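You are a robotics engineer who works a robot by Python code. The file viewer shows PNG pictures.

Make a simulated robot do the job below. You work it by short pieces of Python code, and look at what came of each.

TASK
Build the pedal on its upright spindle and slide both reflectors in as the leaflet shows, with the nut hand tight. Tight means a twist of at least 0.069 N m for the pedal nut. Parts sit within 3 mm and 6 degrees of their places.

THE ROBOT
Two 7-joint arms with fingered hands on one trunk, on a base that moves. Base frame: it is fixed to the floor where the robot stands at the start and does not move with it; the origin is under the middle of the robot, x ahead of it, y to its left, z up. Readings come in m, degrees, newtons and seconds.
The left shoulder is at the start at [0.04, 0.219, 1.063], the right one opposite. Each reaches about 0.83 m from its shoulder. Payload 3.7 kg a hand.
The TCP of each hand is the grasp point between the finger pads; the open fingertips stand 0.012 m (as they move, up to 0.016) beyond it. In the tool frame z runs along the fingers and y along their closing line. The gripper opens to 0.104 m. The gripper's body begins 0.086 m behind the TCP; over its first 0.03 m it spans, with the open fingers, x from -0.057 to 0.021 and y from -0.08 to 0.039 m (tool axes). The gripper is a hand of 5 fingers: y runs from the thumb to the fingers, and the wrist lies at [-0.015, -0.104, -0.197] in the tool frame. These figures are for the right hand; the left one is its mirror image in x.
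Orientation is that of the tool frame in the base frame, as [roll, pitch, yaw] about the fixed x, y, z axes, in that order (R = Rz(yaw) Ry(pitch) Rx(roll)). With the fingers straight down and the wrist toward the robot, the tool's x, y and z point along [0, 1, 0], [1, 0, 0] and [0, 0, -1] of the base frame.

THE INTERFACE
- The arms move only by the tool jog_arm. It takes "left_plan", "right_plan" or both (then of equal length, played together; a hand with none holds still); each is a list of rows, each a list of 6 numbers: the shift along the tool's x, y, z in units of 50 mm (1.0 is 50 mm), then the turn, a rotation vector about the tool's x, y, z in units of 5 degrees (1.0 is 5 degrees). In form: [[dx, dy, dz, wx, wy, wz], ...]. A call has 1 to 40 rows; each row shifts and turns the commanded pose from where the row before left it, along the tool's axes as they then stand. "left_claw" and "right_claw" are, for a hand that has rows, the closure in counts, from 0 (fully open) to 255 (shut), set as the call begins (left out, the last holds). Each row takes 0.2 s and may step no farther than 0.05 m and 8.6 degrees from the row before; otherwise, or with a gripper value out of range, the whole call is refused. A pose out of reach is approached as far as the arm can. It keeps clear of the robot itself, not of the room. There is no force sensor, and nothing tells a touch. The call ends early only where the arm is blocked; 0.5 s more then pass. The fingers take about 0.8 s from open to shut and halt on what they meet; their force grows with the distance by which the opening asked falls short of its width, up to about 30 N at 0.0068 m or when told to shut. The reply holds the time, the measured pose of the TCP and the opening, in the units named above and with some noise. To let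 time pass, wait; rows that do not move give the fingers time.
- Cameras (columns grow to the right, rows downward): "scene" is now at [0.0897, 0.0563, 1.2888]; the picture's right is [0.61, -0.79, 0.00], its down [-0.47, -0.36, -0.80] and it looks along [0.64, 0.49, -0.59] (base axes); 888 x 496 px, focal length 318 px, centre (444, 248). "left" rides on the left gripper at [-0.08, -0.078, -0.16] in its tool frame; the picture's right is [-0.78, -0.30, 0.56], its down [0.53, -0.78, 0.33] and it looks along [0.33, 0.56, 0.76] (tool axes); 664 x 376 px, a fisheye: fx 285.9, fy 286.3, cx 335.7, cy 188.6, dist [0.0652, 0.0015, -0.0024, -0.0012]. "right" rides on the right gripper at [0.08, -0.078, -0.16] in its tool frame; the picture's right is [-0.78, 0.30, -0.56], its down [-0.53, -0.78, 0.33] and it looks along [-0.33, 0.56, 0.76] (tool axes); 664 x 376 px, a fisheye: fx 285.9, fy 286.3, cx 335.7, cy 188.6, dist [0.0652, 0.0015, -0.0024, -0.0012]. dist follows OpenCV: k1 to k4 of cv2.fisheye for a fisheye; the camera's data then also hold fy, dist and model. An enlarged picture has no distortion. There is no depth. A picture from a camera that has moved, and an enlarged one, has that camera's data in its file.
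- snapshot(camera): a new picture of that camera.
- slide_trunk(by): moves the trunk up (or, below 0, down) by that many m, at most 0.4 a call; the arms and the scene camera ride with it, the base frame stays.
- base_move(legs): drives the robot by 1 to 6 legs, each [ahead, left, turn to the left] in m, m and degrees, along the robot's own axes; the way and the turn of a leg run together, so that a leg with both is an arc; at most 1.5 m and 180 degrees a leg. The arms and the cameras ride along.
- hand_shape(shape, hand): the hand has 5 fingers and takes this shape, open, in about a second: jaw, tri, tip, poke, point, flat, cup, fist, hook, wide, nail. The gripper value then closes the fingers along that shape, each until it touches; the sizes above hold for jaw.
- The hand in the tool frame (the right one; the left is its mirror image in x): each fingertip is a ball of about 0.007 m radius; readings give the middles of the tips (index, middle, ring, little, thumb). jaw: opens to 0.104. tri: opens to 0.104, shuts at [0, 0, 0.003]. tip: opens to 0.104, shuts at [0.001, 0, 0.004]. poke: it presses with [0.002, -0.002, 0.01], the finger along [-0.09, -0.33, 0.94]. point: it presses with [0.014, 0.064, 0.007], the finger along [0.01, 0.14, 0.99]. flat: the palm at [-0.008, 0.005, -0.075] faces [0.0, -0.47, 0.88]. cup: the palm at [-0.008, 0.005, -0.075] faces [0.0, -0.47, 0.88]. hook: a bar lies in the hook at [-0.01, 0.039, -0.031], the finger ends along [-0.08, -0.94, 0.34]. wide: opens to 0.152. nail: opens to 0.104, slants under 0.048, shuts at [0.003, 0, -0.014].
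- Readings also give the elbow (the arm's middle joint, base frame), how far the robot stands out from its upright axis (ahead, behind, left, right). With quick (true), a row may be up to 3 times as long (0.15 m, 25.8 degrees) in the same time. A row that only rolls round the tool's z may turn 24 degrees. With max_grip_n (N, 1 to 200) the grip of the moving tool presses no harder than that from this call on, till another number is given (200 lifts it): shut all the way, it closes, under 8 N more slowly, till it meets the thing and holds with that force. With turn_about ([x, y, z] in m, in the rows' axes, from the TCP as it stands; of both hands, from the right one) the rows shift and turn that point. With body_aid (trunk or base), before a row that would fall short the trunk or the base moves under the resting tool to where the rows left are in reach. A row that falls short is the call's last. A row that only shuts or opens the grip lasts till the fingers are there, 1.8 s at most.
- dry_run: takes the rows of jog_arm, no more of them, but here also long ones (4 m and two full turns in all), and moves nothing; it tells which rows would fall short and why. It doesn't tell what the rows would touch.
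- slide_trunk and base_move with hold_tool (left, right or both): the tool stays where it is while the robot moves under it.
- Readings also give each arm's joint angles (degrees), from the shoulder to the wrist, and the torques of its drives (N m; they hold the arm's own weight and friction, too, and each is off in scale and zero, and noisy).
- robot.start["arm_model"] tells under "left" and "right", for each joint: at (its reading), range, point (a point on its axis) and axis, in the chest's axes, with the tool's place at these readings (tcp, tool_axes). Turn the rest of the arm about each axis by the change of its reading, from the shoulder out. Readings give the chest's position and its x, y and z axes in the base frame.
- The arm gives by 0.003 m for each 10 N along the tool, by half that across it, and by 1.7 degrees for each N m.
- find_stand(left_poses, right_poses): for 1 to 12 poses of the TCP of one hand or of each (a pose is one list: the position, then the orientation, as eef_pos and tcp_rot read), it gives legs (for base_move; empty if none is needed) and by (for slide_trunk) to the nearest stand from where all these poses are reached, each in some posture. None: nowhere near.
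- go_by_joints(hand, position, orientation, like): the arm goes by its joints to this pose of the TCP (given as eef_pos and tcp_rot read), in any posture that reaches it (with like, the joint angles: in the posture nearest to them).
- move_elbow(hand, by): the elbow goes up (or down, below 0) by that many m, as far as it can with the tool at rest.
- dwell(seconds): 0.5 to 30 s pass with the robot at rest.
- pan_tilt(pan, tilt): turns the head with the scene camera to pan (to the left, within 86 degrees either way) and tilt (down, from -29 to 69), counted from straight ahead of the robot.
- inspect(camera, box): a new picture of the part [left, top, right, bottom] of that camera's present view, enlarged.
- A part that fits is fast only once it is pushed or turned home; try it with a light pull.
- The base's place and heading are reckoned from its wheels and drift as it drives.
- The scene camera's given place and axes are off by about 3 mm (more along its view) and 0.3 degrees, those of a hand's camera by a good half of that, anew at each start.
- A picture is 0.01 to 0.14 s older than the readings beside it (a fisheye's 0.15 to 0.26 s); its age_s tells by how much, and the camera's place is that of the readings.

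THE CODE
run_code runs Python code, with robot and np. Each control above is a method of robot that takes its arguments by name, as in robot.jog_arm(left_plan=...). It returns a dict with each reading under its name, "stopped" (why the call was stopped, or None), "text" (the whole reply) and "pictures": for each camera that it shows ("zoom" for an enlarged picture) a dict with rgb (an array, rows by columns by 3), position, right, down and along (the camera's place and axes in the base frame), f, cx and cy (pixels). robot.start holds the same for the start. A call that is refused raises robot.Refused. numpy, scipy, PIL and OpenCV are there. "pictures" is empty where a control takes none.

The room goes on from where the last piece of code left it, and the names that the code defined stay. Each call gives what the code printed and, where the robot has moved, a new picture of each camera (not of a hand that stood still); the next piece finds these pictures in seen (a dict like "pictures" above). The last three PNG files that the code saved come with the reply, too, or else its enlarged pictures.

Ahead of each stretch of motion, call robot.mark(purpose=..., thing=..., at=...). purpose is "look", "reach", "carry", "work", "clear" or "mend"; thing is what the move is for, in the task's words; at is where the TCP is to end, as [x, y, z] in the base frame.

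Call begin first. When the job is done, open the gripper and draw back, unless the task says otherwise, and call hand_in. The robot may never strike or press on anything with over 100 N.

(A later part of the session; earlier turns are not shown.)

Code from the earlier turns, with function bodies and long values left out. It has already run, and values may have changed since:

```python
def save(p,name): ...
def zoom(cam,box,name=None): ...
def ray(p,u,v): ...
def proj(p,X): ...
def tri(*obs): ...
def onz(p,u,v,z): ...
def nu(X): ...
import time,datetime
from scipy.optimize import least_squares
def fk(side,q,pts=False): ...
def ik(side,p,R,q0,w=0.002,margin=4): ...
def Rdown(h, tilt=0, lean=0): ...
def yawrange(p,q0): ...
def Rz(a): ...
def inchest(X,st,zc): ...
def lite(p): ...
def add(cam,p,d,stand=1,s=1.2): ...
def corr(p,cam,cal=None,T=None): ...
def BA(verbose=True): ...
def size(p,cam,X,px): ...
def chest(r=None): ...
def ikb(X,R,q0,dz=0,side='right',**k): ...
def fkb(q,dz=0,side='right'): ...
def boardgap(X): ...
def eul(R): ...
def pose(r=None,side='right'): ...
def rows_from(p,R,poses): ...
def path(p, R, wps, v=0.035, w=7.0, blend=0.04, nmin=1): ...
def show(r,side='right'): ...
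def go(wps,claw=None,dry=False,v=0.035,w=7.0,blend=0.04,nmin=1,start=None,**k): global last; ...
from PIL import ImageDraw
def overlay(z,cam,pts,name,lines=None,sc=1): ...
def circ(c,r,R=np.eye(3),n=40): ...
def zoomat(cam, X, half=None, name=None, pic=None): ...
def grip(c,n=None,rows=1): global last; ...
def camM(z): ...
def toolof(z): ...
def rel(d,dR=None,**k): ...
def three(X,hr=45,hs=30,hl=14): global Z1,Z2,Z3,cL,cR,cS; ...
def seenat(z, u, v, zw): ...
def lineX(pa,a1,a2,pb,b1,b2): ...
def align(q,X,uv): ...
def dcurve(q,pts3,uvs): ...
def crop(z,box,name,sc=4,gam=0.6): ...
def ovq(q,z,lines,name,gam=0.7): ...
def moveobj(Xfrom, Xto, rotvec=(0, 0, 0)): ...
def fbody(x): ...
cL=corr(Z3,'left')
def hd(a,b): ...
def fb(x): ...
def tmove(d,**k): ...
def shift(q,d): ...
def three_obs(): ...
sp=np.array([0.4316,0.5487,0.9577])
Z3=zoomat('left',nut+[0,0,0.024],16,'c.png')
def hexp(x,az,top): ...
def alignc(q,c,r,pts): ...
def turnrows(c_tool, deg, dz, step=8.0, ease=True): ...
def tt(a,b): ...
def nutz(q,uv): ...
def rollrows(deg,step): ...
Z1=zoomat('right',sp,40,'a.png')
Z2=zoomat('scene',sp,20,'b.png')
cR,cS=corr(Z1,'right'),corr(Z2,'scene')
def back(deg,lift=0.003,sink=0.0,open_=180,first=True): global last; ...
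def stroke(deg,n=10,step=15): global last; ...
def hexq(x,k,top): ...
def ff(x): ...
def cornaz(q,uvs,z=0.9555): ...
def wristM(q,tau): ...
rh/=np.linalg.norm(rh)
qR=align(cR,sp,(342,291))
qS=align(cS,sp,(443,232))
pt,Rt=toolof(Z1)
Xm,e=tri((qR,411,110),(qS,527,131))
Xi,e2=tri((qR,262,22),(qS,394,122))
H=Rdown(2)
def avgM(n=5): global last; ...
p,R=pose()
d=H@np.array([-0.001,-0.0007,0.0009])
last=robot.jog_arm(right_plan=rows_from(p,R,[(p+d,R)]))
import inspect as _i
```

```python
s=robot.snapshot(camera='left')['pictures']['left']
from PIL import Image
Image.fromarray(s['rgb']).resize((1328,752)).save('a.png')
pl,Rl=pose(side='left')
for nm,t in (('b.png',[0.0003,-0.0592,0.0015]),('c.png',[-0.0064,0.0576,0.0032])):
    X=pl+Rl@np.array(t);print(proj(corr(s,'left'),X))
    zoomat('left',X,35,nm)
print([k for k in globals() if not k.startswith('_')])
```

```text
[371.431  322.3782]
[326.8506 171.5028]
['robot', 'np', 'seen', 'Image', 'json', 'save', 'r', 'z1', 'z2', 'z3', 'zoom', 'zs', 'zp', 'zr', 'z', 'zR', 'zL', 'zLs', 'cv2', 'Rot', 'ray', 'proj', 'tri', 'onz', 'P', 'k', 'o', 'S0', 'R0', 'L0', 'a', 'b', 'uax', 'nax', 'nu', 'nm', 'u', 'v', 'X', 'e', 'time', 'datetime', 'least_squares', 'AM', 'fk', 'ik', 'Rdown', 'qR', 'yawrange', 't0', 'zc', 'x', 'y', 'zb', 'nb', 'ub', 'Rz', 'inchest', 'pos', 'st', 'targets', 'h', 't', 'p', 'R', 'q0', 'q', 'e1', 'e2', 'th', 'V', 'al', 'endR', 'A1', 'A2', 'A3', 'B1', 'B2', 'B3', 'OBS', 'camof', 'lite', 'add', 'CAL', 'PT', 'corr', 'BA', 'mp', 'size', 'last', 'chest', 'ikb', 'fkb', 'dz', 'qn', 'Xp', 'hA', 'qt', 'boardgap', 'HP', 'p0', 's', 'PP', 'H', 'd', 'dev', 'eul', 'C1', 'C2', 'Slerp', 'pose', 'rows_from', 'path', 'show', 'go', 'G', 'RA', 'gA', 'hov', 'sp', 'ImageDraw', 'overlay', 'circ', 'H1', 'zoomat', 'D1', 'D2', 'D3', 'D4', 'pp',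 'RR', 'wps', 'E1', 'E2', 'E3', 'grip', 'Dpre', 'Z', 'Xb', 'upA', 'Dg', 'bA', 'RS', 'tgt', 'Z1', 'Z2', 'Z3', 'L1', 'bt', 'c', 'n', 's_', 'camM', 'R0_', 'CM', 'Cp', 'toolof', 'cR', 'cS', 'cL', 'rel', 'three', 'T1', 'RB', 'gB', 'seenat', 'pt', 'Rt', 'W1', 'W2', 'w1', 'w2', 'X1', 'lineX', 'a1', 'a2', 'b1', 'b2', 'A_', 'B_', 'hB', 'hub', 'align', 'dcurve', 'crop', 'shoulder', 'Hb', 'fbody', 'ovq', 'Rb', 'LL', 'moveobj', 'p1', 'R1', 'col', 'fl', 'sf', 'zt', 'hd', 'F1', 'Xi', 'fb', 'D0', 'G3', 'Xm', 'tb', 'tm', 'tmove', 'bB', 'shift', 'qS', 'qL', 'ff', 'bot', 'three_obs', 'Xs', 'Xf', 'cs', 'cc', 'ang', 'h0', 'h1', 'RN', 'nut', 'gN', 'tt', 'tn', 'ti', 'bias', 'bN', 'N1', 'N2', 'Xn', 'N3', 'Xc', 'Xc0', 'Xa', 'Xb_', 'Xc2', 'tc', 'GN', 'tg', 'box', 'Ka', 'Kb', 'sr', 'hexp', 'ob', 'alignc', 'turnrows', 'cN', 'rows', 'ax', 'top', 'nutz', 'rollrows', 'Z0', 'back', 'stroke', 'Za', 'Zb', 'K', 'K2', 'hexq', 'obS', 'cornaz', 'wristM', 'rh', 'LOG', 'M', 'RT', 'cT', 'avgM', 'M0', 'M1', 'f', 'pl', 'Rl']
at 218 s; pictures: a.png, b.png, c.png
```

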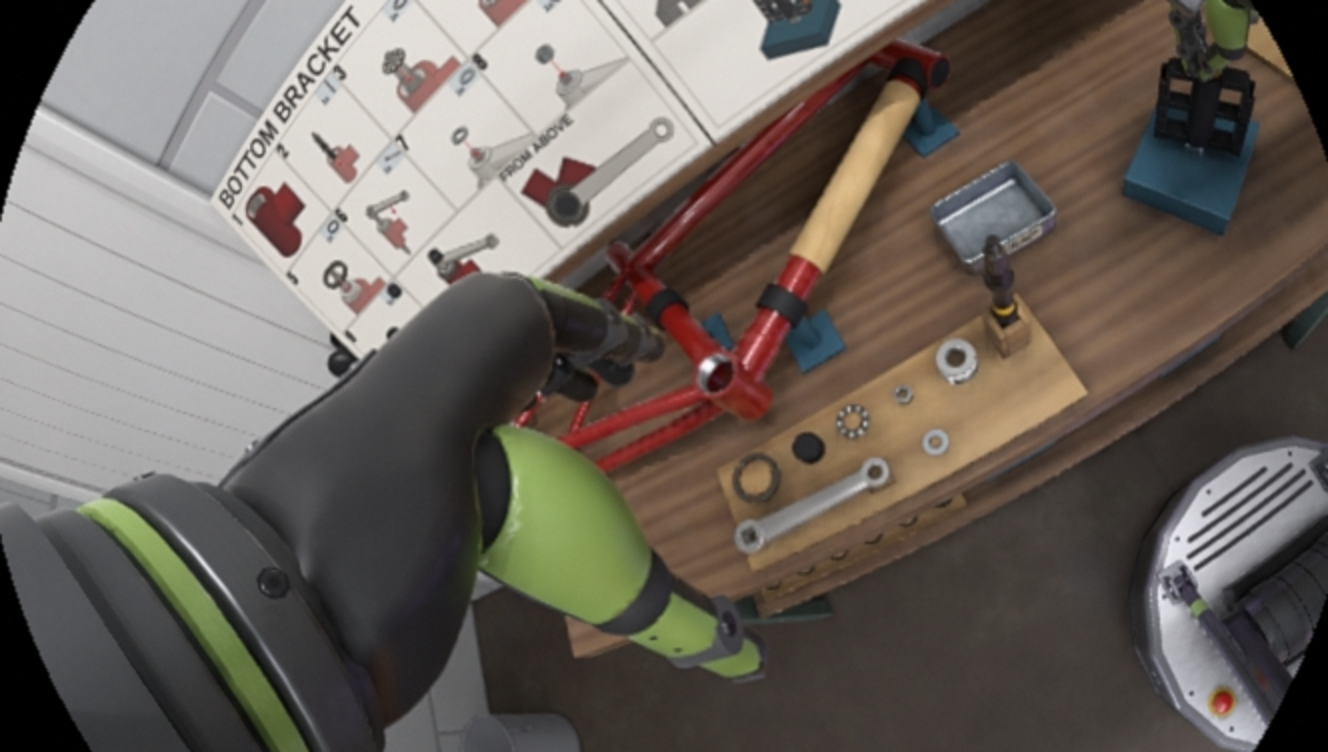

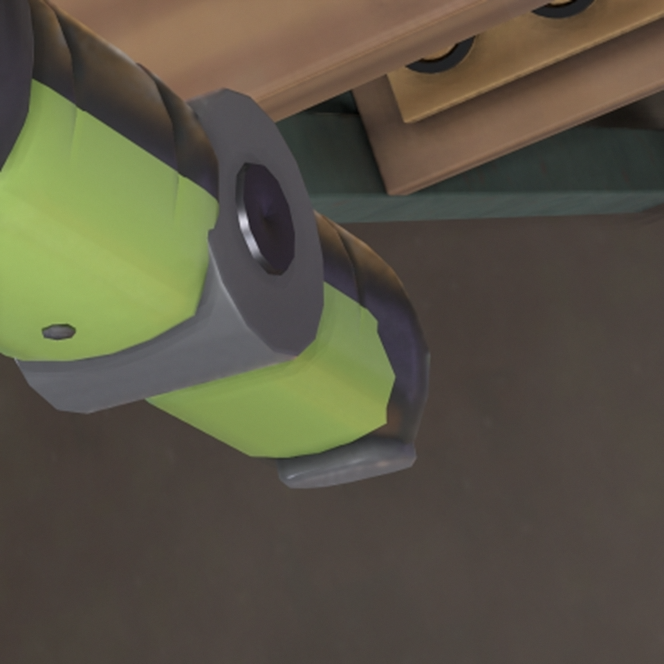

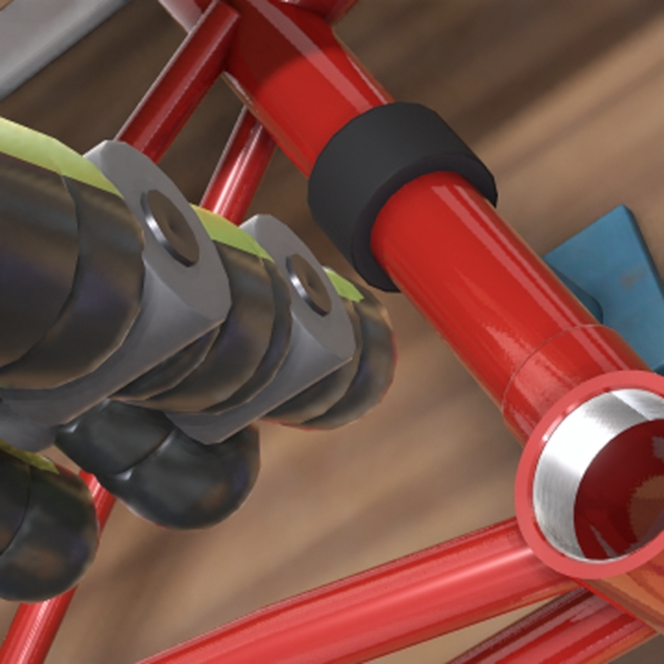

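```python
r=robot.snapshot(camera='right');print(r.keys());print(r['text'][:600])
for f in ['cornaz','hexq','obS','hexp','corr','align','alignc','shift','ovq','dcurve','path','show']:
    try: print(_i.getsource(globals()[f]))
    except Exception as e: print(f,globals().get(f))
print(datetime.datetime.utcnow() if hasattr(datetime,'datetime') else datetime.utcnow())
```

```text
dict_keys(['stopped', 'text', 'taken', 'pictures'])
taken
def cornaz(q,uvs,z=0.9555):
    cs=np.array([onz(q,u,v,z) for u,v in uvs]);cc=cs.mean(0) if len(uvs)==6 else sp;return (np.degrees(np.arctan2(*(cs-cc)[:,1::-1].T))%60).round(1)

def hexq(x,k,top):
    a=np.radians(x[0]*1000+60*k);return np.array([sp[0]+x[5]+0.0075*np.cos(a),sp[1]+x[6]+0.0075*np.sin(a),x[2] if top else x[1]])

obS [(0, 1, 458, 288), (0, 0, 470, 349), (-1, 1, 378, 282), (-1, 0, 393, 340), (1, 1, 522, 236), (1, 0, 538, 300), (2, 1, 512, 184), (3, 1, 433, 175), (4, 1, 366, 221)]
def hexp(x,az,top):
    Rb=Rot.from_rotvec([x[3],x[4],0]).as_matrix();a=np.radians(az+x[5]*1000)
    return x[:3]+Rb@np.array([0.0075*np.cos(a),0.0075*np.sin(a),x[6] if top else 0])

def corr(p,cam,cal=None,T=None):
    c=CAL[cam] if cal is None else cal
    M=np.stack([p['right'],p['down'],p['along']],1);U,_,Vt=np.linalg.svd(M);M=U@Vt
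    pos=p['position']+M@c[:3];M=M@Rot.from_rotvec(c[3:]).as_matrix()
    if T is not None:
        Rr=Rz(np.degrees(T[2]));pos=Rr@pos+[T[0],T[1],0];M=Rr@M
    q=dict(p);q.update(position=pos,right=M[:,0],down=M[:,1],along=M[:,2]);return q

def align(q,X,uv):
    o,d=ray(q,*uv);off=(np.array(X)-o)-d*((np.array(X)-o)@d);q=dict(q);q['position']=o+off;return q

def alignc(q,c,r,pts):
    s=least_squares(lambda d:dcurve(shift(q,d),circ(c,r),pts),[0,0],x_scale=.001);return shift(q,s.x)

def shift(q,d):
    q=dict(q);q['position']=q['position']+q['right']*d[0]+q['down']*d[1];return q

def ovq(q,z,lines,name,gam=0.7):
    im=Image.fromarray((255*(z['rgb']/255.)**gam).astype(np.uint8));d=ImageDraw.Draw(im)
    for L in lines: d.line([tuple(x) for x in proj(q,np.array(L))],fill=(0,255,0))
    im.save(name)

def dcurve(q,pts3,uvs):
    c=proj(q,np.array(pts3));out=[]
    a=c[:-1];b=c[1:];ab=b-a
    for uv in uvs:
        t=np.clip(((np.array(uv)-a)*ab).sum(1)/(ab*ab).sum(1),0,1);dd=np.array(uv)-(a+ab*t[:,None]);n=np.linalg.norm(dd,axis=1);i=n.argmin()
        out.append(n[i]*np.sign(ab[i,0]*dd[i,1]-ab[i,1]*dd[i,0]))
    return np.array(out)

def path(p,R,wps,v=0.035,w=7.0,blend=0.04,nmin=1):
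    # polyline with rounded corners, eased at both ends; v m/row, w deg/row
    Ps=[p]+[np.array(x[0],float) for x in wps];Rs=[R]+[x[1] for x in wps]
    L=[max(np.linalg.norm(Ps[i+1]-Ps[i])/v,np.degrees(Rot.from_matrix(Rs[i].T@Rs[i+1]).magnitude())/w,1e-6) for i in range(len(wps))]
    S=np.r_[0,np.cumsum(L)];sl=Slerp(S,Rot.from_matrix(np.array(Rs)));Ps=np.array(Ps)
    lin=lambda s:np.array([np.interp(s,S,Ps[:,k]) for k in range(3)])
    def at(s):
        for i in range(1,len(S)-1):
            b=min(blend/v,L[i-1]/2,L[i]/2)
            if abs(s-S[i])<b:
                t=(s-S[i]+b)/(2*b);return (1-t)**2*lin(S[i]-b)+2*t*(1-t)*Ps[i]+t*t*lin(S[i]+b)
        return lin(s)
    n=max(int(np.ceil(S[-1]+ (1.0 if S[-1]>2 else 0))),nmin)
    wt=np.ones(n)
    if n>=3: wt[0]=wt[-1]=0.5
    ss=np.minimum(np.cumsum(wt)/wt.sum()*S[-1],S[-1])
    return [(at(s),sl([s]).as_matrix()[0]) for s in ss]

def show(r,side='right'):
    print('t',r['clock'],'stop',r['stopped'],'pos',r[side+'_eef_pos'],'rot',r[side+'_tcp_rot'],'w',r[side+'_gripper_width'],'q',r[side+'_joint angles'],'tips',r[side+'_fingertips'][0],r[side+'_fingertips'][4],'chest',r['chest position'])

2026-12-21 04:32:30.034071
at 218 s; pictures: none, as the robot has not moved
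```

```python
tgt=np.array([0.4322,0.5480,0.9700]);RT=Rdown(-20.5,0,-3)
robot.mark(purpose='reach',thing='pedal nut',at=[0.432,0.548,0.959])
p,R=pose()
rows=[[0]*6]+rows_from(p,R,path(p,R,[(p+[0,-0.002,0.008],R),(tgt,RT)],0.035,7.0,0.04,4))
last=robot.jog_arm(right_plan=rows,right_claw=160);show(last)
last=robot.hand_shape(shape='tip',hand='right');show(last)
print(last['right_fingertips'])
three(sp,40,30,14)
```

```text
t 220.4 stop None pos [0.4315, 0.5457, 0.969] rot [176.9, 0.4, 69.1] w 0.0395 q [114.1, -2.7, -98.2, 86.1, 83.6, -108.6, 126.5] tips [0.0088, 0.0254, 0.003] [-0.0002, -0.0271, 0.0027] chest [0.0217, 0.3295, 1.0622]
t 221.3 stop None pos [0.4314, 0.5457, 0.9691] rot [177.0, 0.3, 69.2] w 0.0925 q [114.1, -2.7, -98.2, 86.1, 83.6, -108.5, 126.4] tips [0.0014, 0.0581, 0.0014] [-0.0004, -0.0589, 0.0022] chest [0.0216, 0.3294, 1.0622]
[[0.0014, 0.0581, 0.0014], [-0.0085, -0.0042, -0.0448], [-0.0244, -0.0064, -0.0558], [-0.0369, -0.0081, -0.0625], [-0.0004, -0.0589, 0.0022]]
at 222 s; pictures: scene, right, a.png, b.png, c.png
```

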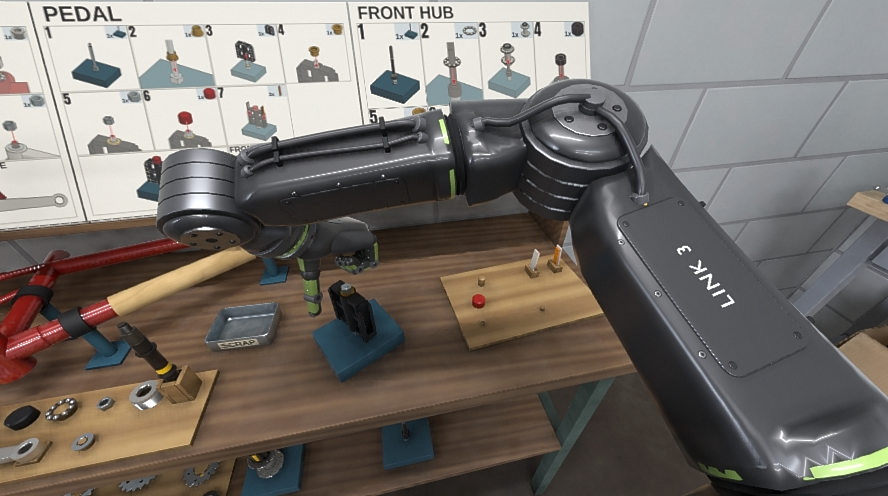

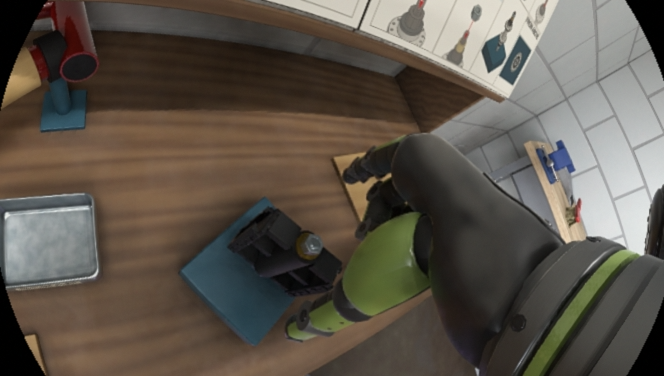

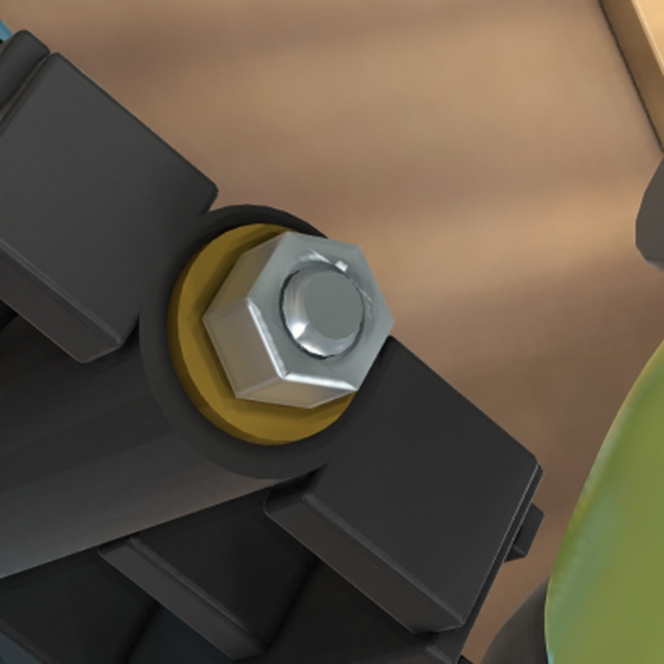

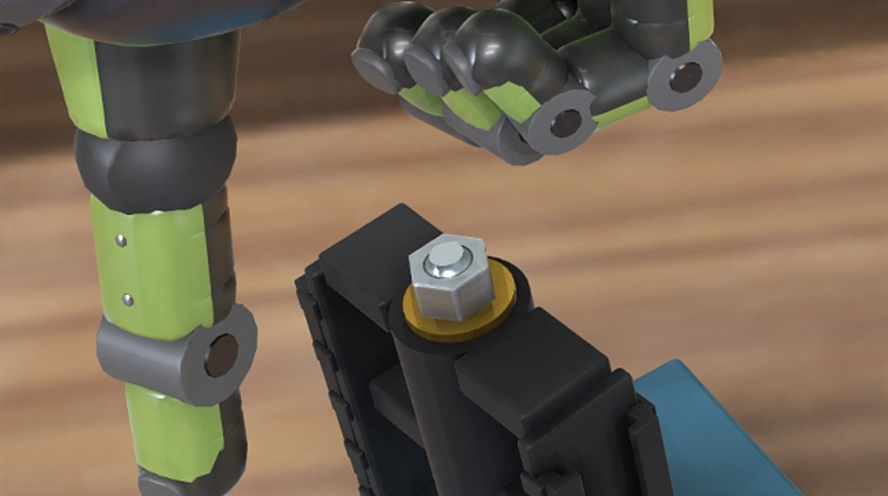

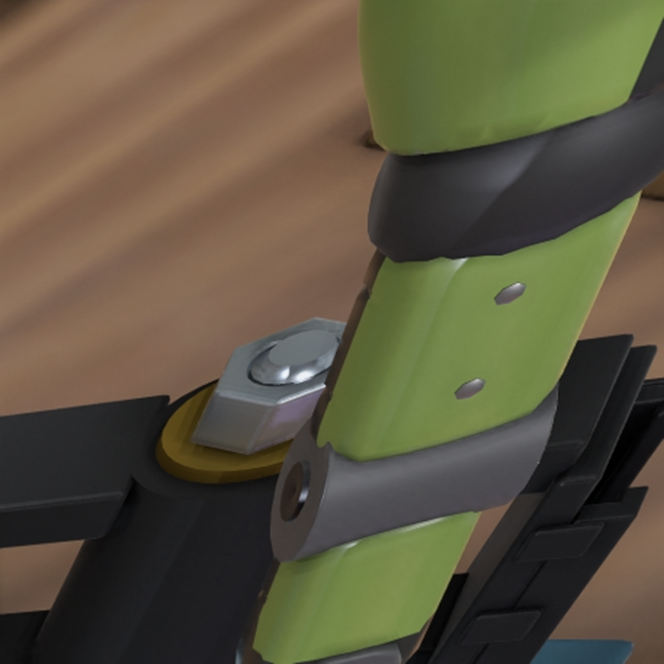

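```python
uvs=[(287,231),(356,245),(394,322),(357,392),(281,378),(245,299)]
print(cornaz(cR,uvs), cornaz(cR,uvs).mean())
print('scene',cornaz(cS,[(408,256),(440,233),(484,238),(488,268),(452,292),(413,287)]))
for zz in (0.9567,0.9577,0.9587):
    X,t=seenat(Z1,325,305,zz);print(zz,X,t*1000)
print('tri',tri((cR,325,305),(cS,449,252),(cL,302,351)))
print(proj(cR,sp),proj(cS,sp),proj(cL,sp))
pt,Rt=toolof(Z1);print(pt,pose()[0])
cs=np.array([onz(cR,u,v,0.9555) for u,v in uvs]);print(np.linalg.norm(cs-cs.mean(0),axis=1).mean(),cs.mean(0))
```

```text
[27.8 30.5 29.7 29.1 28.3 29.9] 29.21666666666667
scene [27.8 32.6 29.7 28.4 28.6 32.7]
0.9567 [0.432  0.5507 0.9572] [ 4.961  -1.8267 11.8069]
0.9577 [0.4317 0.5513 0.9582] [ 5.4132 -2.2835 10.7775]
0.9587 [0.4314 0.5519 0.9592] [ 5.8654 -2.7404  9.748 ]
tri (array([0.4334, 0.5491, 0.9566]), array([0.3931, 0.2772, 0.5539]))
[339.9847 322.6972] [446.0574 253.2914] [312.1435 354.4353]
[0.4326 0.5446 0.9686] [0.4314 0.5457 0.9691]
0.007485955894624728 [0.4331 0.5493 0.9555]
at 222 s; pictures: none, as the robot has not moved
```

```python
tmove([0.0044,-0.0002,0.0095],claw=195,nmin=4)
print(last['right_fingertips'])
three(sp,40,24,14)
def balls(z,cam,name,r=0.007,idx=(0,4)):
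    q=corr(z,cam);pt,Rt=(toolof(z) if cam=='right' else pose());im=Image.fromarray(z['rgb']);d=ImageDraw.Draw(im)
    for i in idx:
        X=pt+Rt@np.array(last['right_fingertips'][i]);u,v=proj(q,X);rr=r*q['f']/((X-q['position'])@q['along'])
        d.ellipse([u-rr,v-rr,u+rr,v+rr],outline=(255,0,0));d.ellipse([u-2,v-2,u+2,v+2],outline=(255,0,0))
    im.save(name)
balls(Z1,'right','a.png');balls(Z2,'scene','b.png');balls(Z3,'left','c.png')
```

```text
t 222.9 stop None pos [0.4328, 0.5486, 0.9594] rot [177.0, 0.3, 69.2] w 0.0285 q [113.1, -3.3, -98.9, 85.4, 82.7, -107.8, 126.5] tips [-0.0001, 0.0216, 0.0035] [0.0, -0.0222, 0.0035] chest [0.0216, 0.3294, 1.0622]
err mm [-0.4229 -1.0611 -0.1796] deg [0. 0. 0.]
[[-0.0001, 0.0216, 0.0035], [-0.0094, -0.004, -0.0469], [-0.0244, -0.0064, -0.0558], [-0.0369, -0.0081, -0.0625], [0.0, -0.0222, 0.0035]]
at 223 s; pictures: scene, right, a.png, b.png, c.png
```

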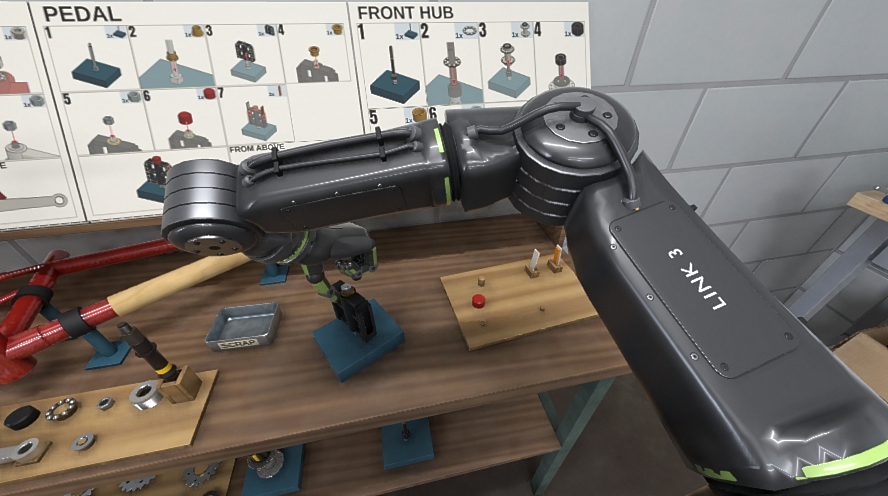

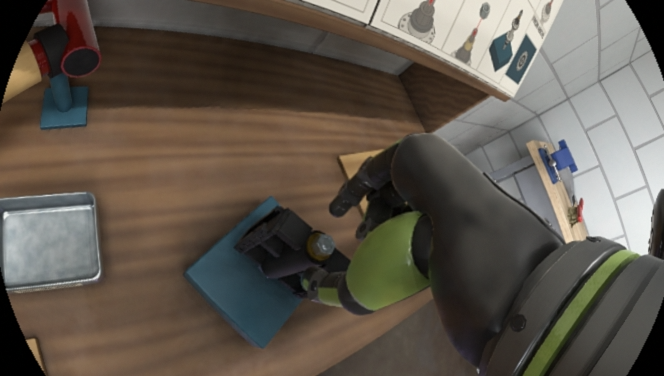

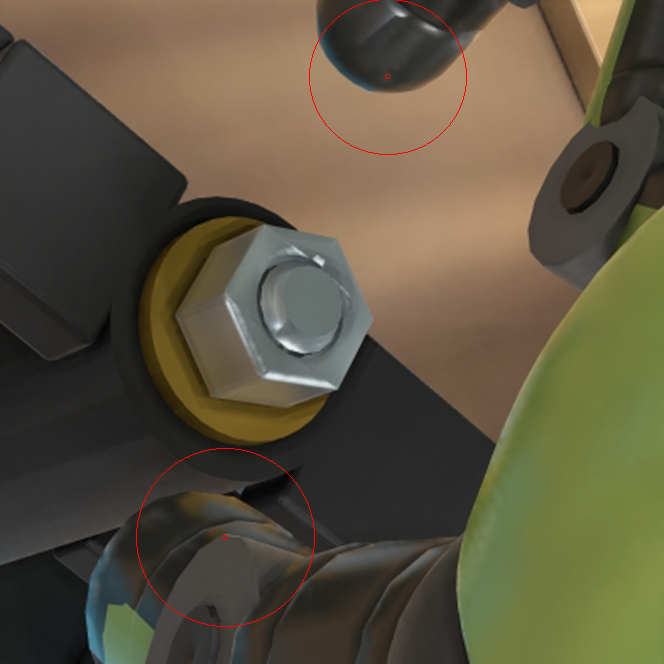

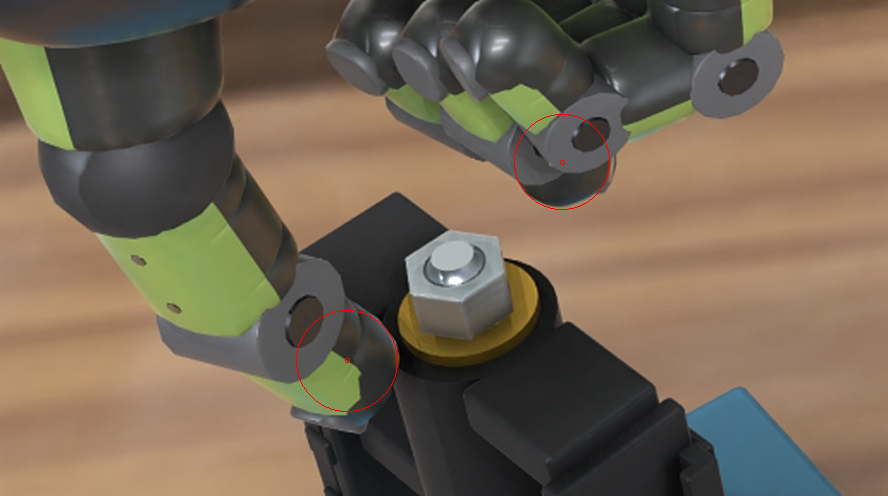

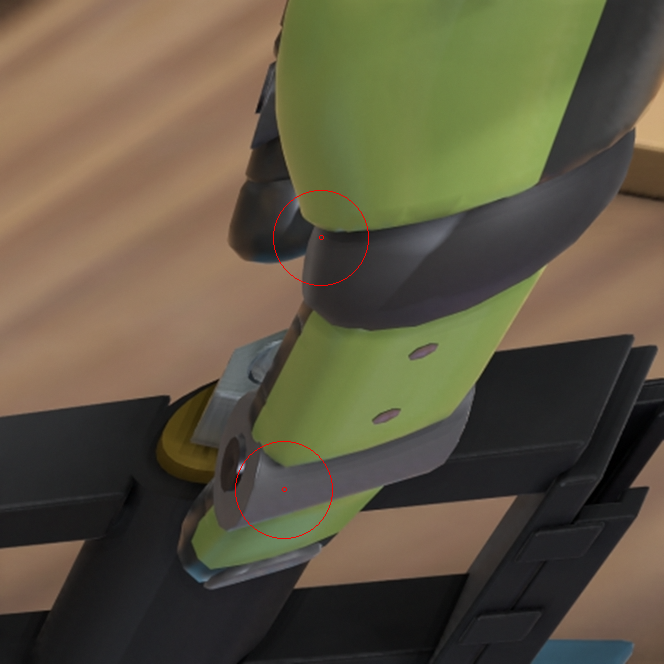

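```python
three(sp,40,24,14)
print(Z1.get('age_s'),Z2.get('age_s'))
balls(Z1,'right','a.png');balls(Z2,'scene','b.png');balls(Z3,'left','c.png')
```

```text
0.191 0.033
at 223 s; pictures: a.png, b.png, c.png
```

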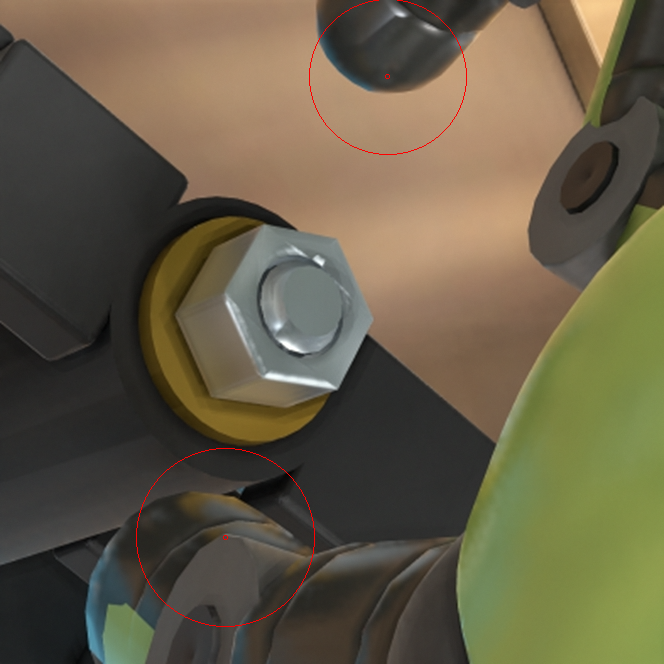

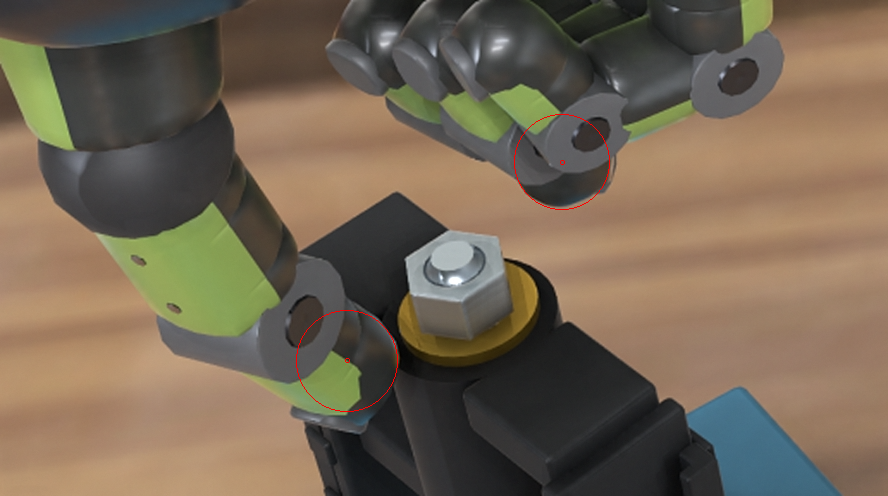

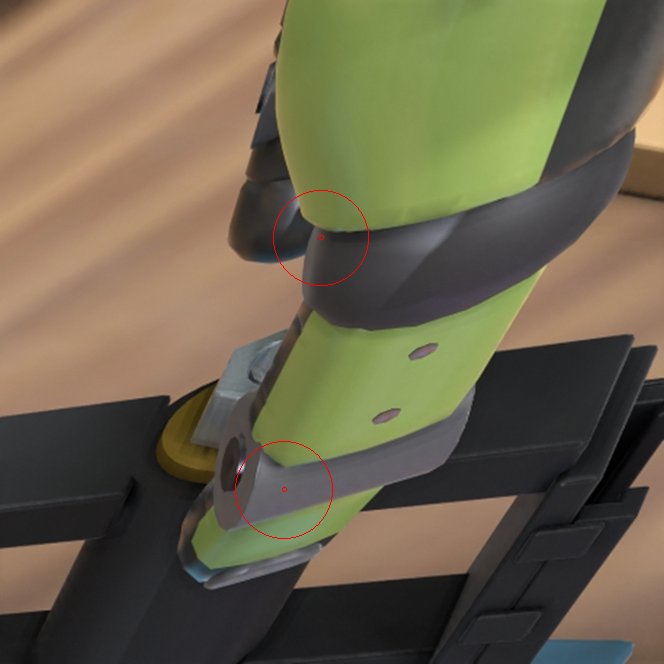

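```python
M0=avgM(6);show(last);print(last['right_fingertips'])
three(sp,40,24,14)
balls(Z1,'right','a.png');balls(Z2,'scene','b.png');balls(Z3,'left','c.png')
```

```text
M [-0.7633 -0.0243  0.0559] line [-0.008 -0.025 -0.004 -0.053  0.009  0.002] -0.013
t 225.9 stop None pos [0.4326, 0.5486, 0.9595] rot [177.0, 0.3, 69.2] w 0.0229 q [113.1, -3.3, -98.9, 85.5, 82.7, -107.8, 126.5] tips [0.0, 0.0195, 0.0035] [-0.0003, -0.0196, 0.0032] chest [0.0216, 0.3294, 1.0622]
[[0.0, 0.0195, 0.0035], [-0.0094, -0.004, -0.0469], [-0.0244, -0.0064, -0.0558], [-0.0363, -0.0081, -0.0606], [-0.0003, -0.0196, 0.0032]]
at 226 s; pictures: scene, right, a.png, b.png, c.png
```

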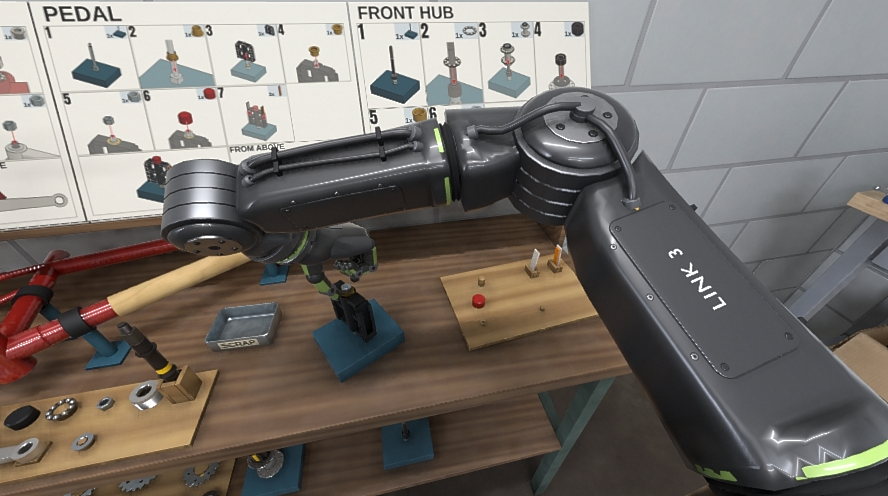

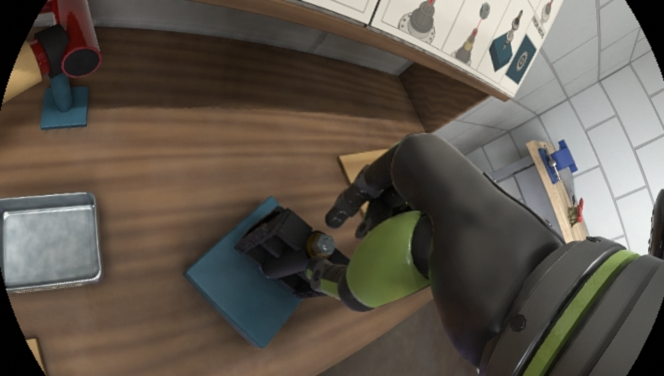

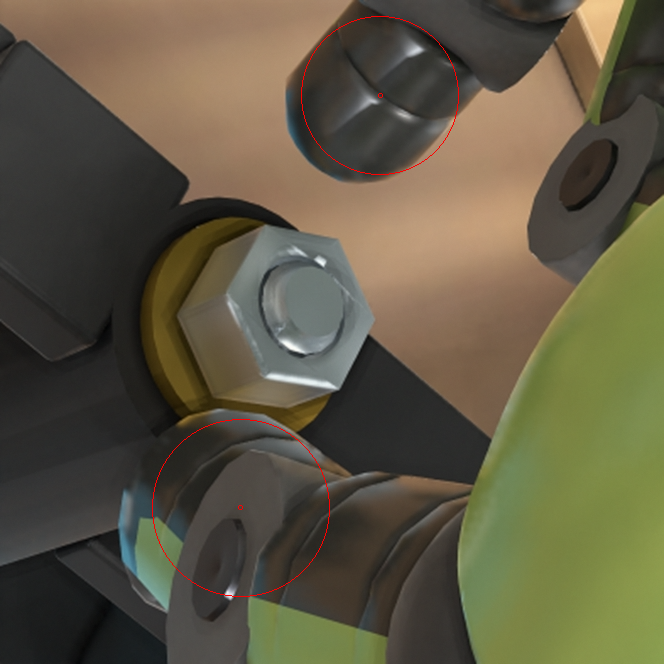

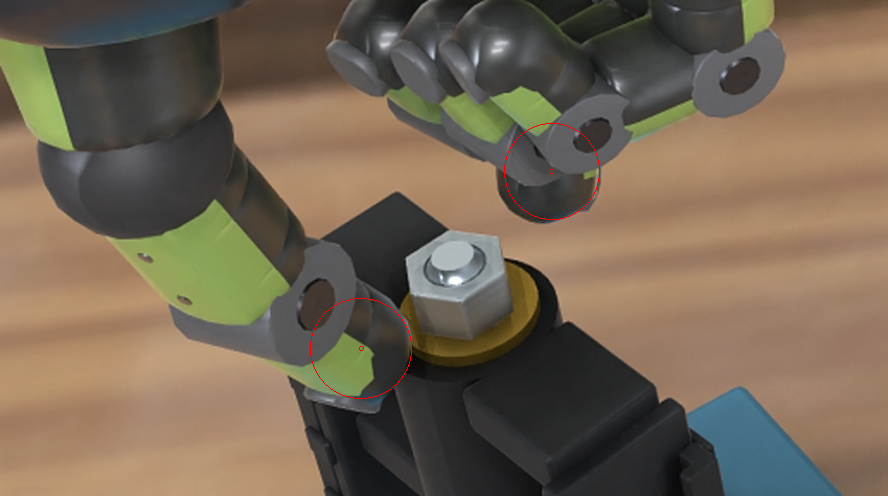

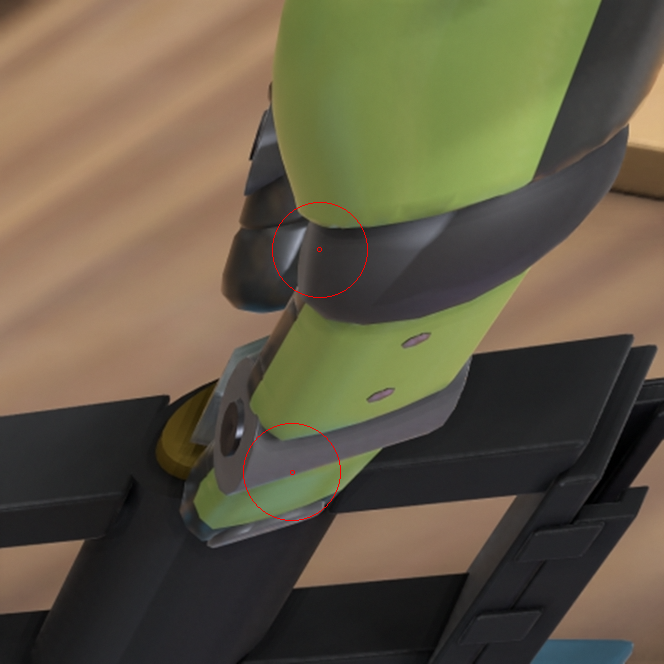

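```python
qR_=align(cR,sp,(308,300));qS_=align(cS,sp,(453,256));qL_=align(cL,sp,(302,351))
def fitball(obs,x0,r=None):
    def f(x):
        o=[]
        for q,pts in obs:
            for u,v in pts:
                a,d=ray(q,u,v);w=x[:3]-a;o.append(np.linalg.norm(w-d*(w@d))-(r or x[3]))
        return np.array(o)*1000
    s=least_squares(f,np.r_[x0,0.007],x_scale=.001);return s.x,np.abs(s.fun).max()
p,R=pose()
oi=[(qR_,[(287,100),(292,135),(310,163),(335,178),(360,182),(385,176),(410,160)]),(qS_,[(498,180),(503,200),(518,216),(542,222),(565,218)]),(qL_,[(224,275),(224,295),(240,308),(265,311)])]
ot=[(qR_,[(125,490),(150,450),(185,420),(225,408),(260,413),(290,428)]),(qS_,[(385,305),(403,325),(412,350),(405,378),(388,397)]),(qL_,[(182,510),(192,478)])]
Rh=Rdown(-20.8)
for o,i in ((oi,0),(ot,4)):
    X0=p+R@np.array(last['right_fingertips'][i])
    for r_ in (None,0.007):
        x,e=fitball(o,X0,r_);print(i,'fit rel. tip (x,y,zdown) mm',(Rh.T@(x[:3]-sp)*1000).round(1),'r',round(x[3]*1000,1),'res',round(e,2),' reading',(Rh.T@(X0-sp)*1000).round(1))
```

```text
0 fit rel. tip (x,y,zdown) mm [ 0.8 19.7  0.7] r 6.8 res 0.34  reading [ 0.2 20.6  0.7]
0 fit rel. tip (x,y,zdown) mm [ 0.7 19.9  0.5] r 7.0 res 0.39  reading [ 0.2 20.6  0.7]
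4 fit rel. tip (x,y,zdown) mm [  0.5 -19.8   1.3] r 8.2 res 0.8  reading [ -0.1 -18.4   2.4]
4 fit rel. tip (x,y,zdown) mm [  0.8 -17.8   3.2] r 7.0 res 1.18  reading [ -0.1 -18.4   2.4]
at 226 s; pictures: none, as the robot has not moved
```

```python
robot.mark(purpose='work',thing='pedal nut',at=[0.432,0.548,0.957])
p,R=pose();d=Rh@np.array([-0.0009,-0.0004,0.0024])
rows=rows_from(p,R,[(p+d,R)])+[[0]*6]
last=robot.jog_arm(right_plan=rows);show(last)
grip(255,30)
M1=avgM(8);show(last);print(last['right_fingertips'])
three(sp,40,24,14)
```

```text
t 226.6 stop None pos [0.4325, 0.5474, 0.9567] rot [176.9, 0.5, 69.2] w 0.0229 q [112.8, -3.2, -99.0, 85.9, 82.6, -107.7, 126.9] tips [0.0, 0.0195, 0.0035] [-0.0003, -0.0196, 0.0032] chest [0.0216, 0.3294, 1.0622]
t 227.7 stop None pos [0.4329, 0.5477, 0.9563] rot [176.8, 0.4, 69.3] w 0.0112 q [112.8, -3.2, -99.1, 85.9, 82.5, -107.7, 126.9] tips [0.0019, 0.0094, 0.0027] [-0.0026, -0.0121, 0.0017] chest [0.0219, 0.3295, 1.0622]
M [-0.7726 -0.1384  0.1967] line [0.087 0.005 0.067 0.081 0.007 0.048 0.084 0.076] 0.057
t 231.8 stop None pos [0.4327, 0.5477, 0.9565] rot [176.8, 0.2, 69.4] w 0.0077 q [112.8, -3.1, -99.0, 85.9, 82.5, -107.6, 126.8] tips [0.0023, 0.0088, 0.0024] [-0.0004, -0.0113, 0.0022] chest [0.0217, 0.3295, 1.0622]
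[[0.0023, 0.0088, 0.0024], [-0.0092, -0.0017, -0.0593], [-0.0254, -0.0055, -0.0653], [-0.037, -0.0061, -0.0706], [-0.0004, -0.0113, 0.0022]]
at 232 s; pictures: scene, right, a.png, b.png, c.png
```

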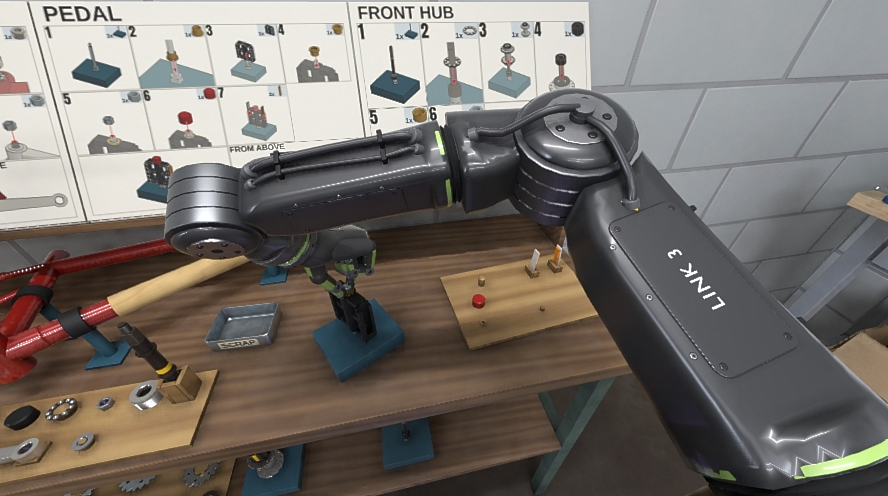

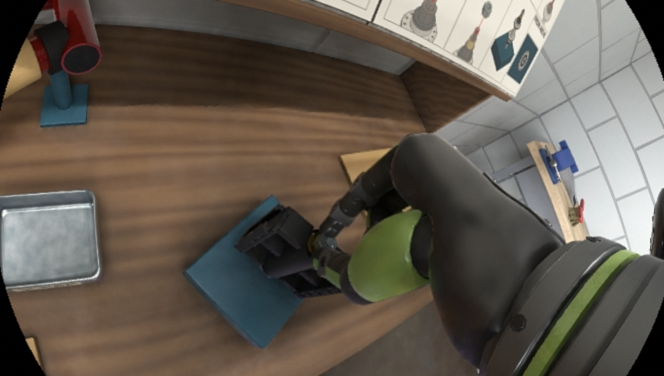

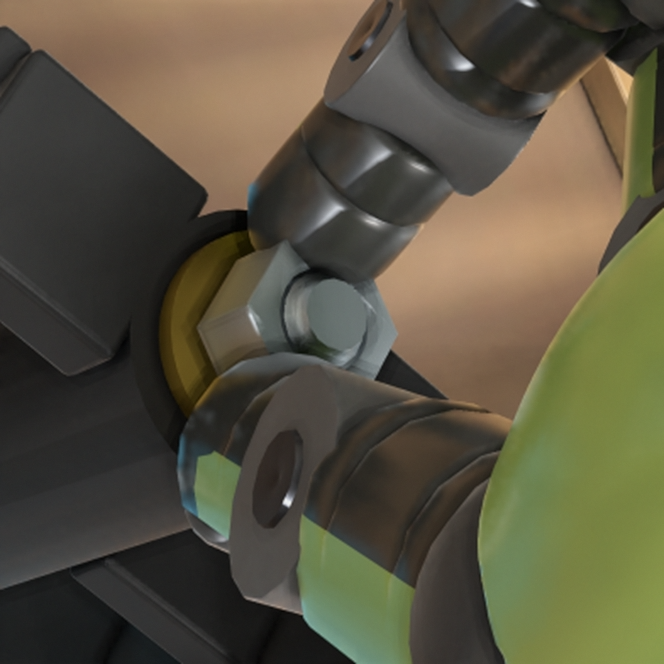

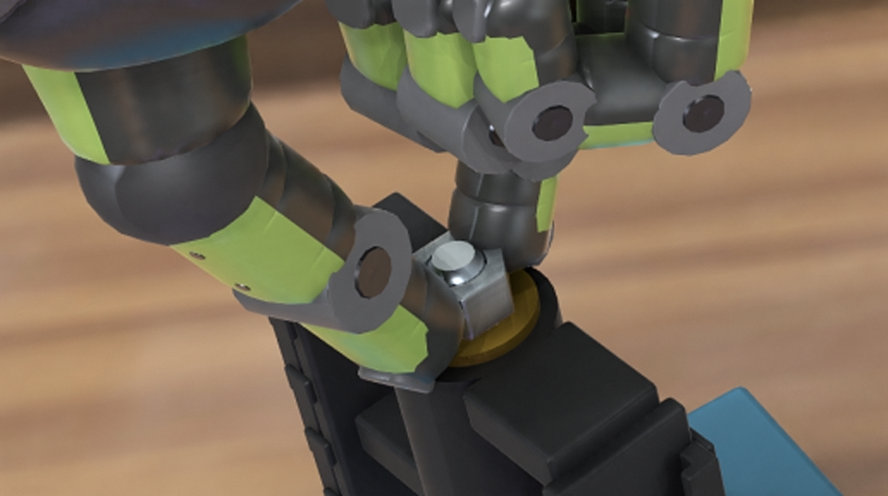

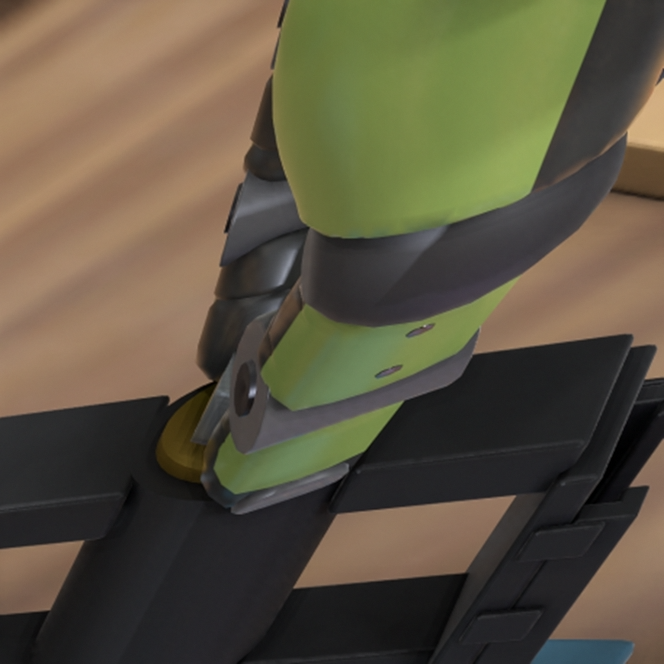

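```python
last=robot.jog_arm(right_plan=rollrows(14,6));show(last)
M2=avgM(8);show(last);print(last['right_fingertips'])
def tz(M,M0):
    d=M.mean(0)-M0.mean(0);return d@rh/rh[2], d
print(tz(M1,M0),tz(M2,M0))
three(sp,40,24,14)
```

```text
t 233.0 stop None pos [0.4329, 0.5478, 0.9565] rot [177.0, -0.6, 55.5] w 0.0073 q [111.4, -6.9, -99.0, 78.2, 86.2, -113.6, 136.0] tips [0.0007, 0.0091, 0.0035] [-0.0017, -0.0131, 0.002] chest [0.0217, 0.3296, 1.0622]
M [ 0.5043 -0.2365  0.1156] line [ 0.11   0.129  0.154  0.028 -0.047 -0.076 -0.06  -0.032] 0.026
t 237.4 stop None pos [0.4386, 0.5461, 0.9556] rot [176.7, -0.5, 54.8] w 0.0098 q [111.4, -6.8, -99.2, 77.9, 86.0, -113.8, 136.2] tips [0.0034, -0.0015, 0.0] [0.0149, 0.0164, -0.0104] chest [0.0231, 0.3286, 1.062]
[[0.0034, -0.0015, 0.0], [-0.0092, -0.0017, -0.0593], [-0.0252, -0.0039, -0.0658], [-0.0351, -0.0056, -0.0708], [0.0149, 0.0164, -0.0104]]
(np.float64(0.0798174839271774), array([-0.0094, -0.1141,  0.1407])) (np.float64(0.04419389999542609), array([ 1.2676, -0.2122,  0.0597]))
at 239 s; pictures: scene, right, a.png, b.png, c.png
```

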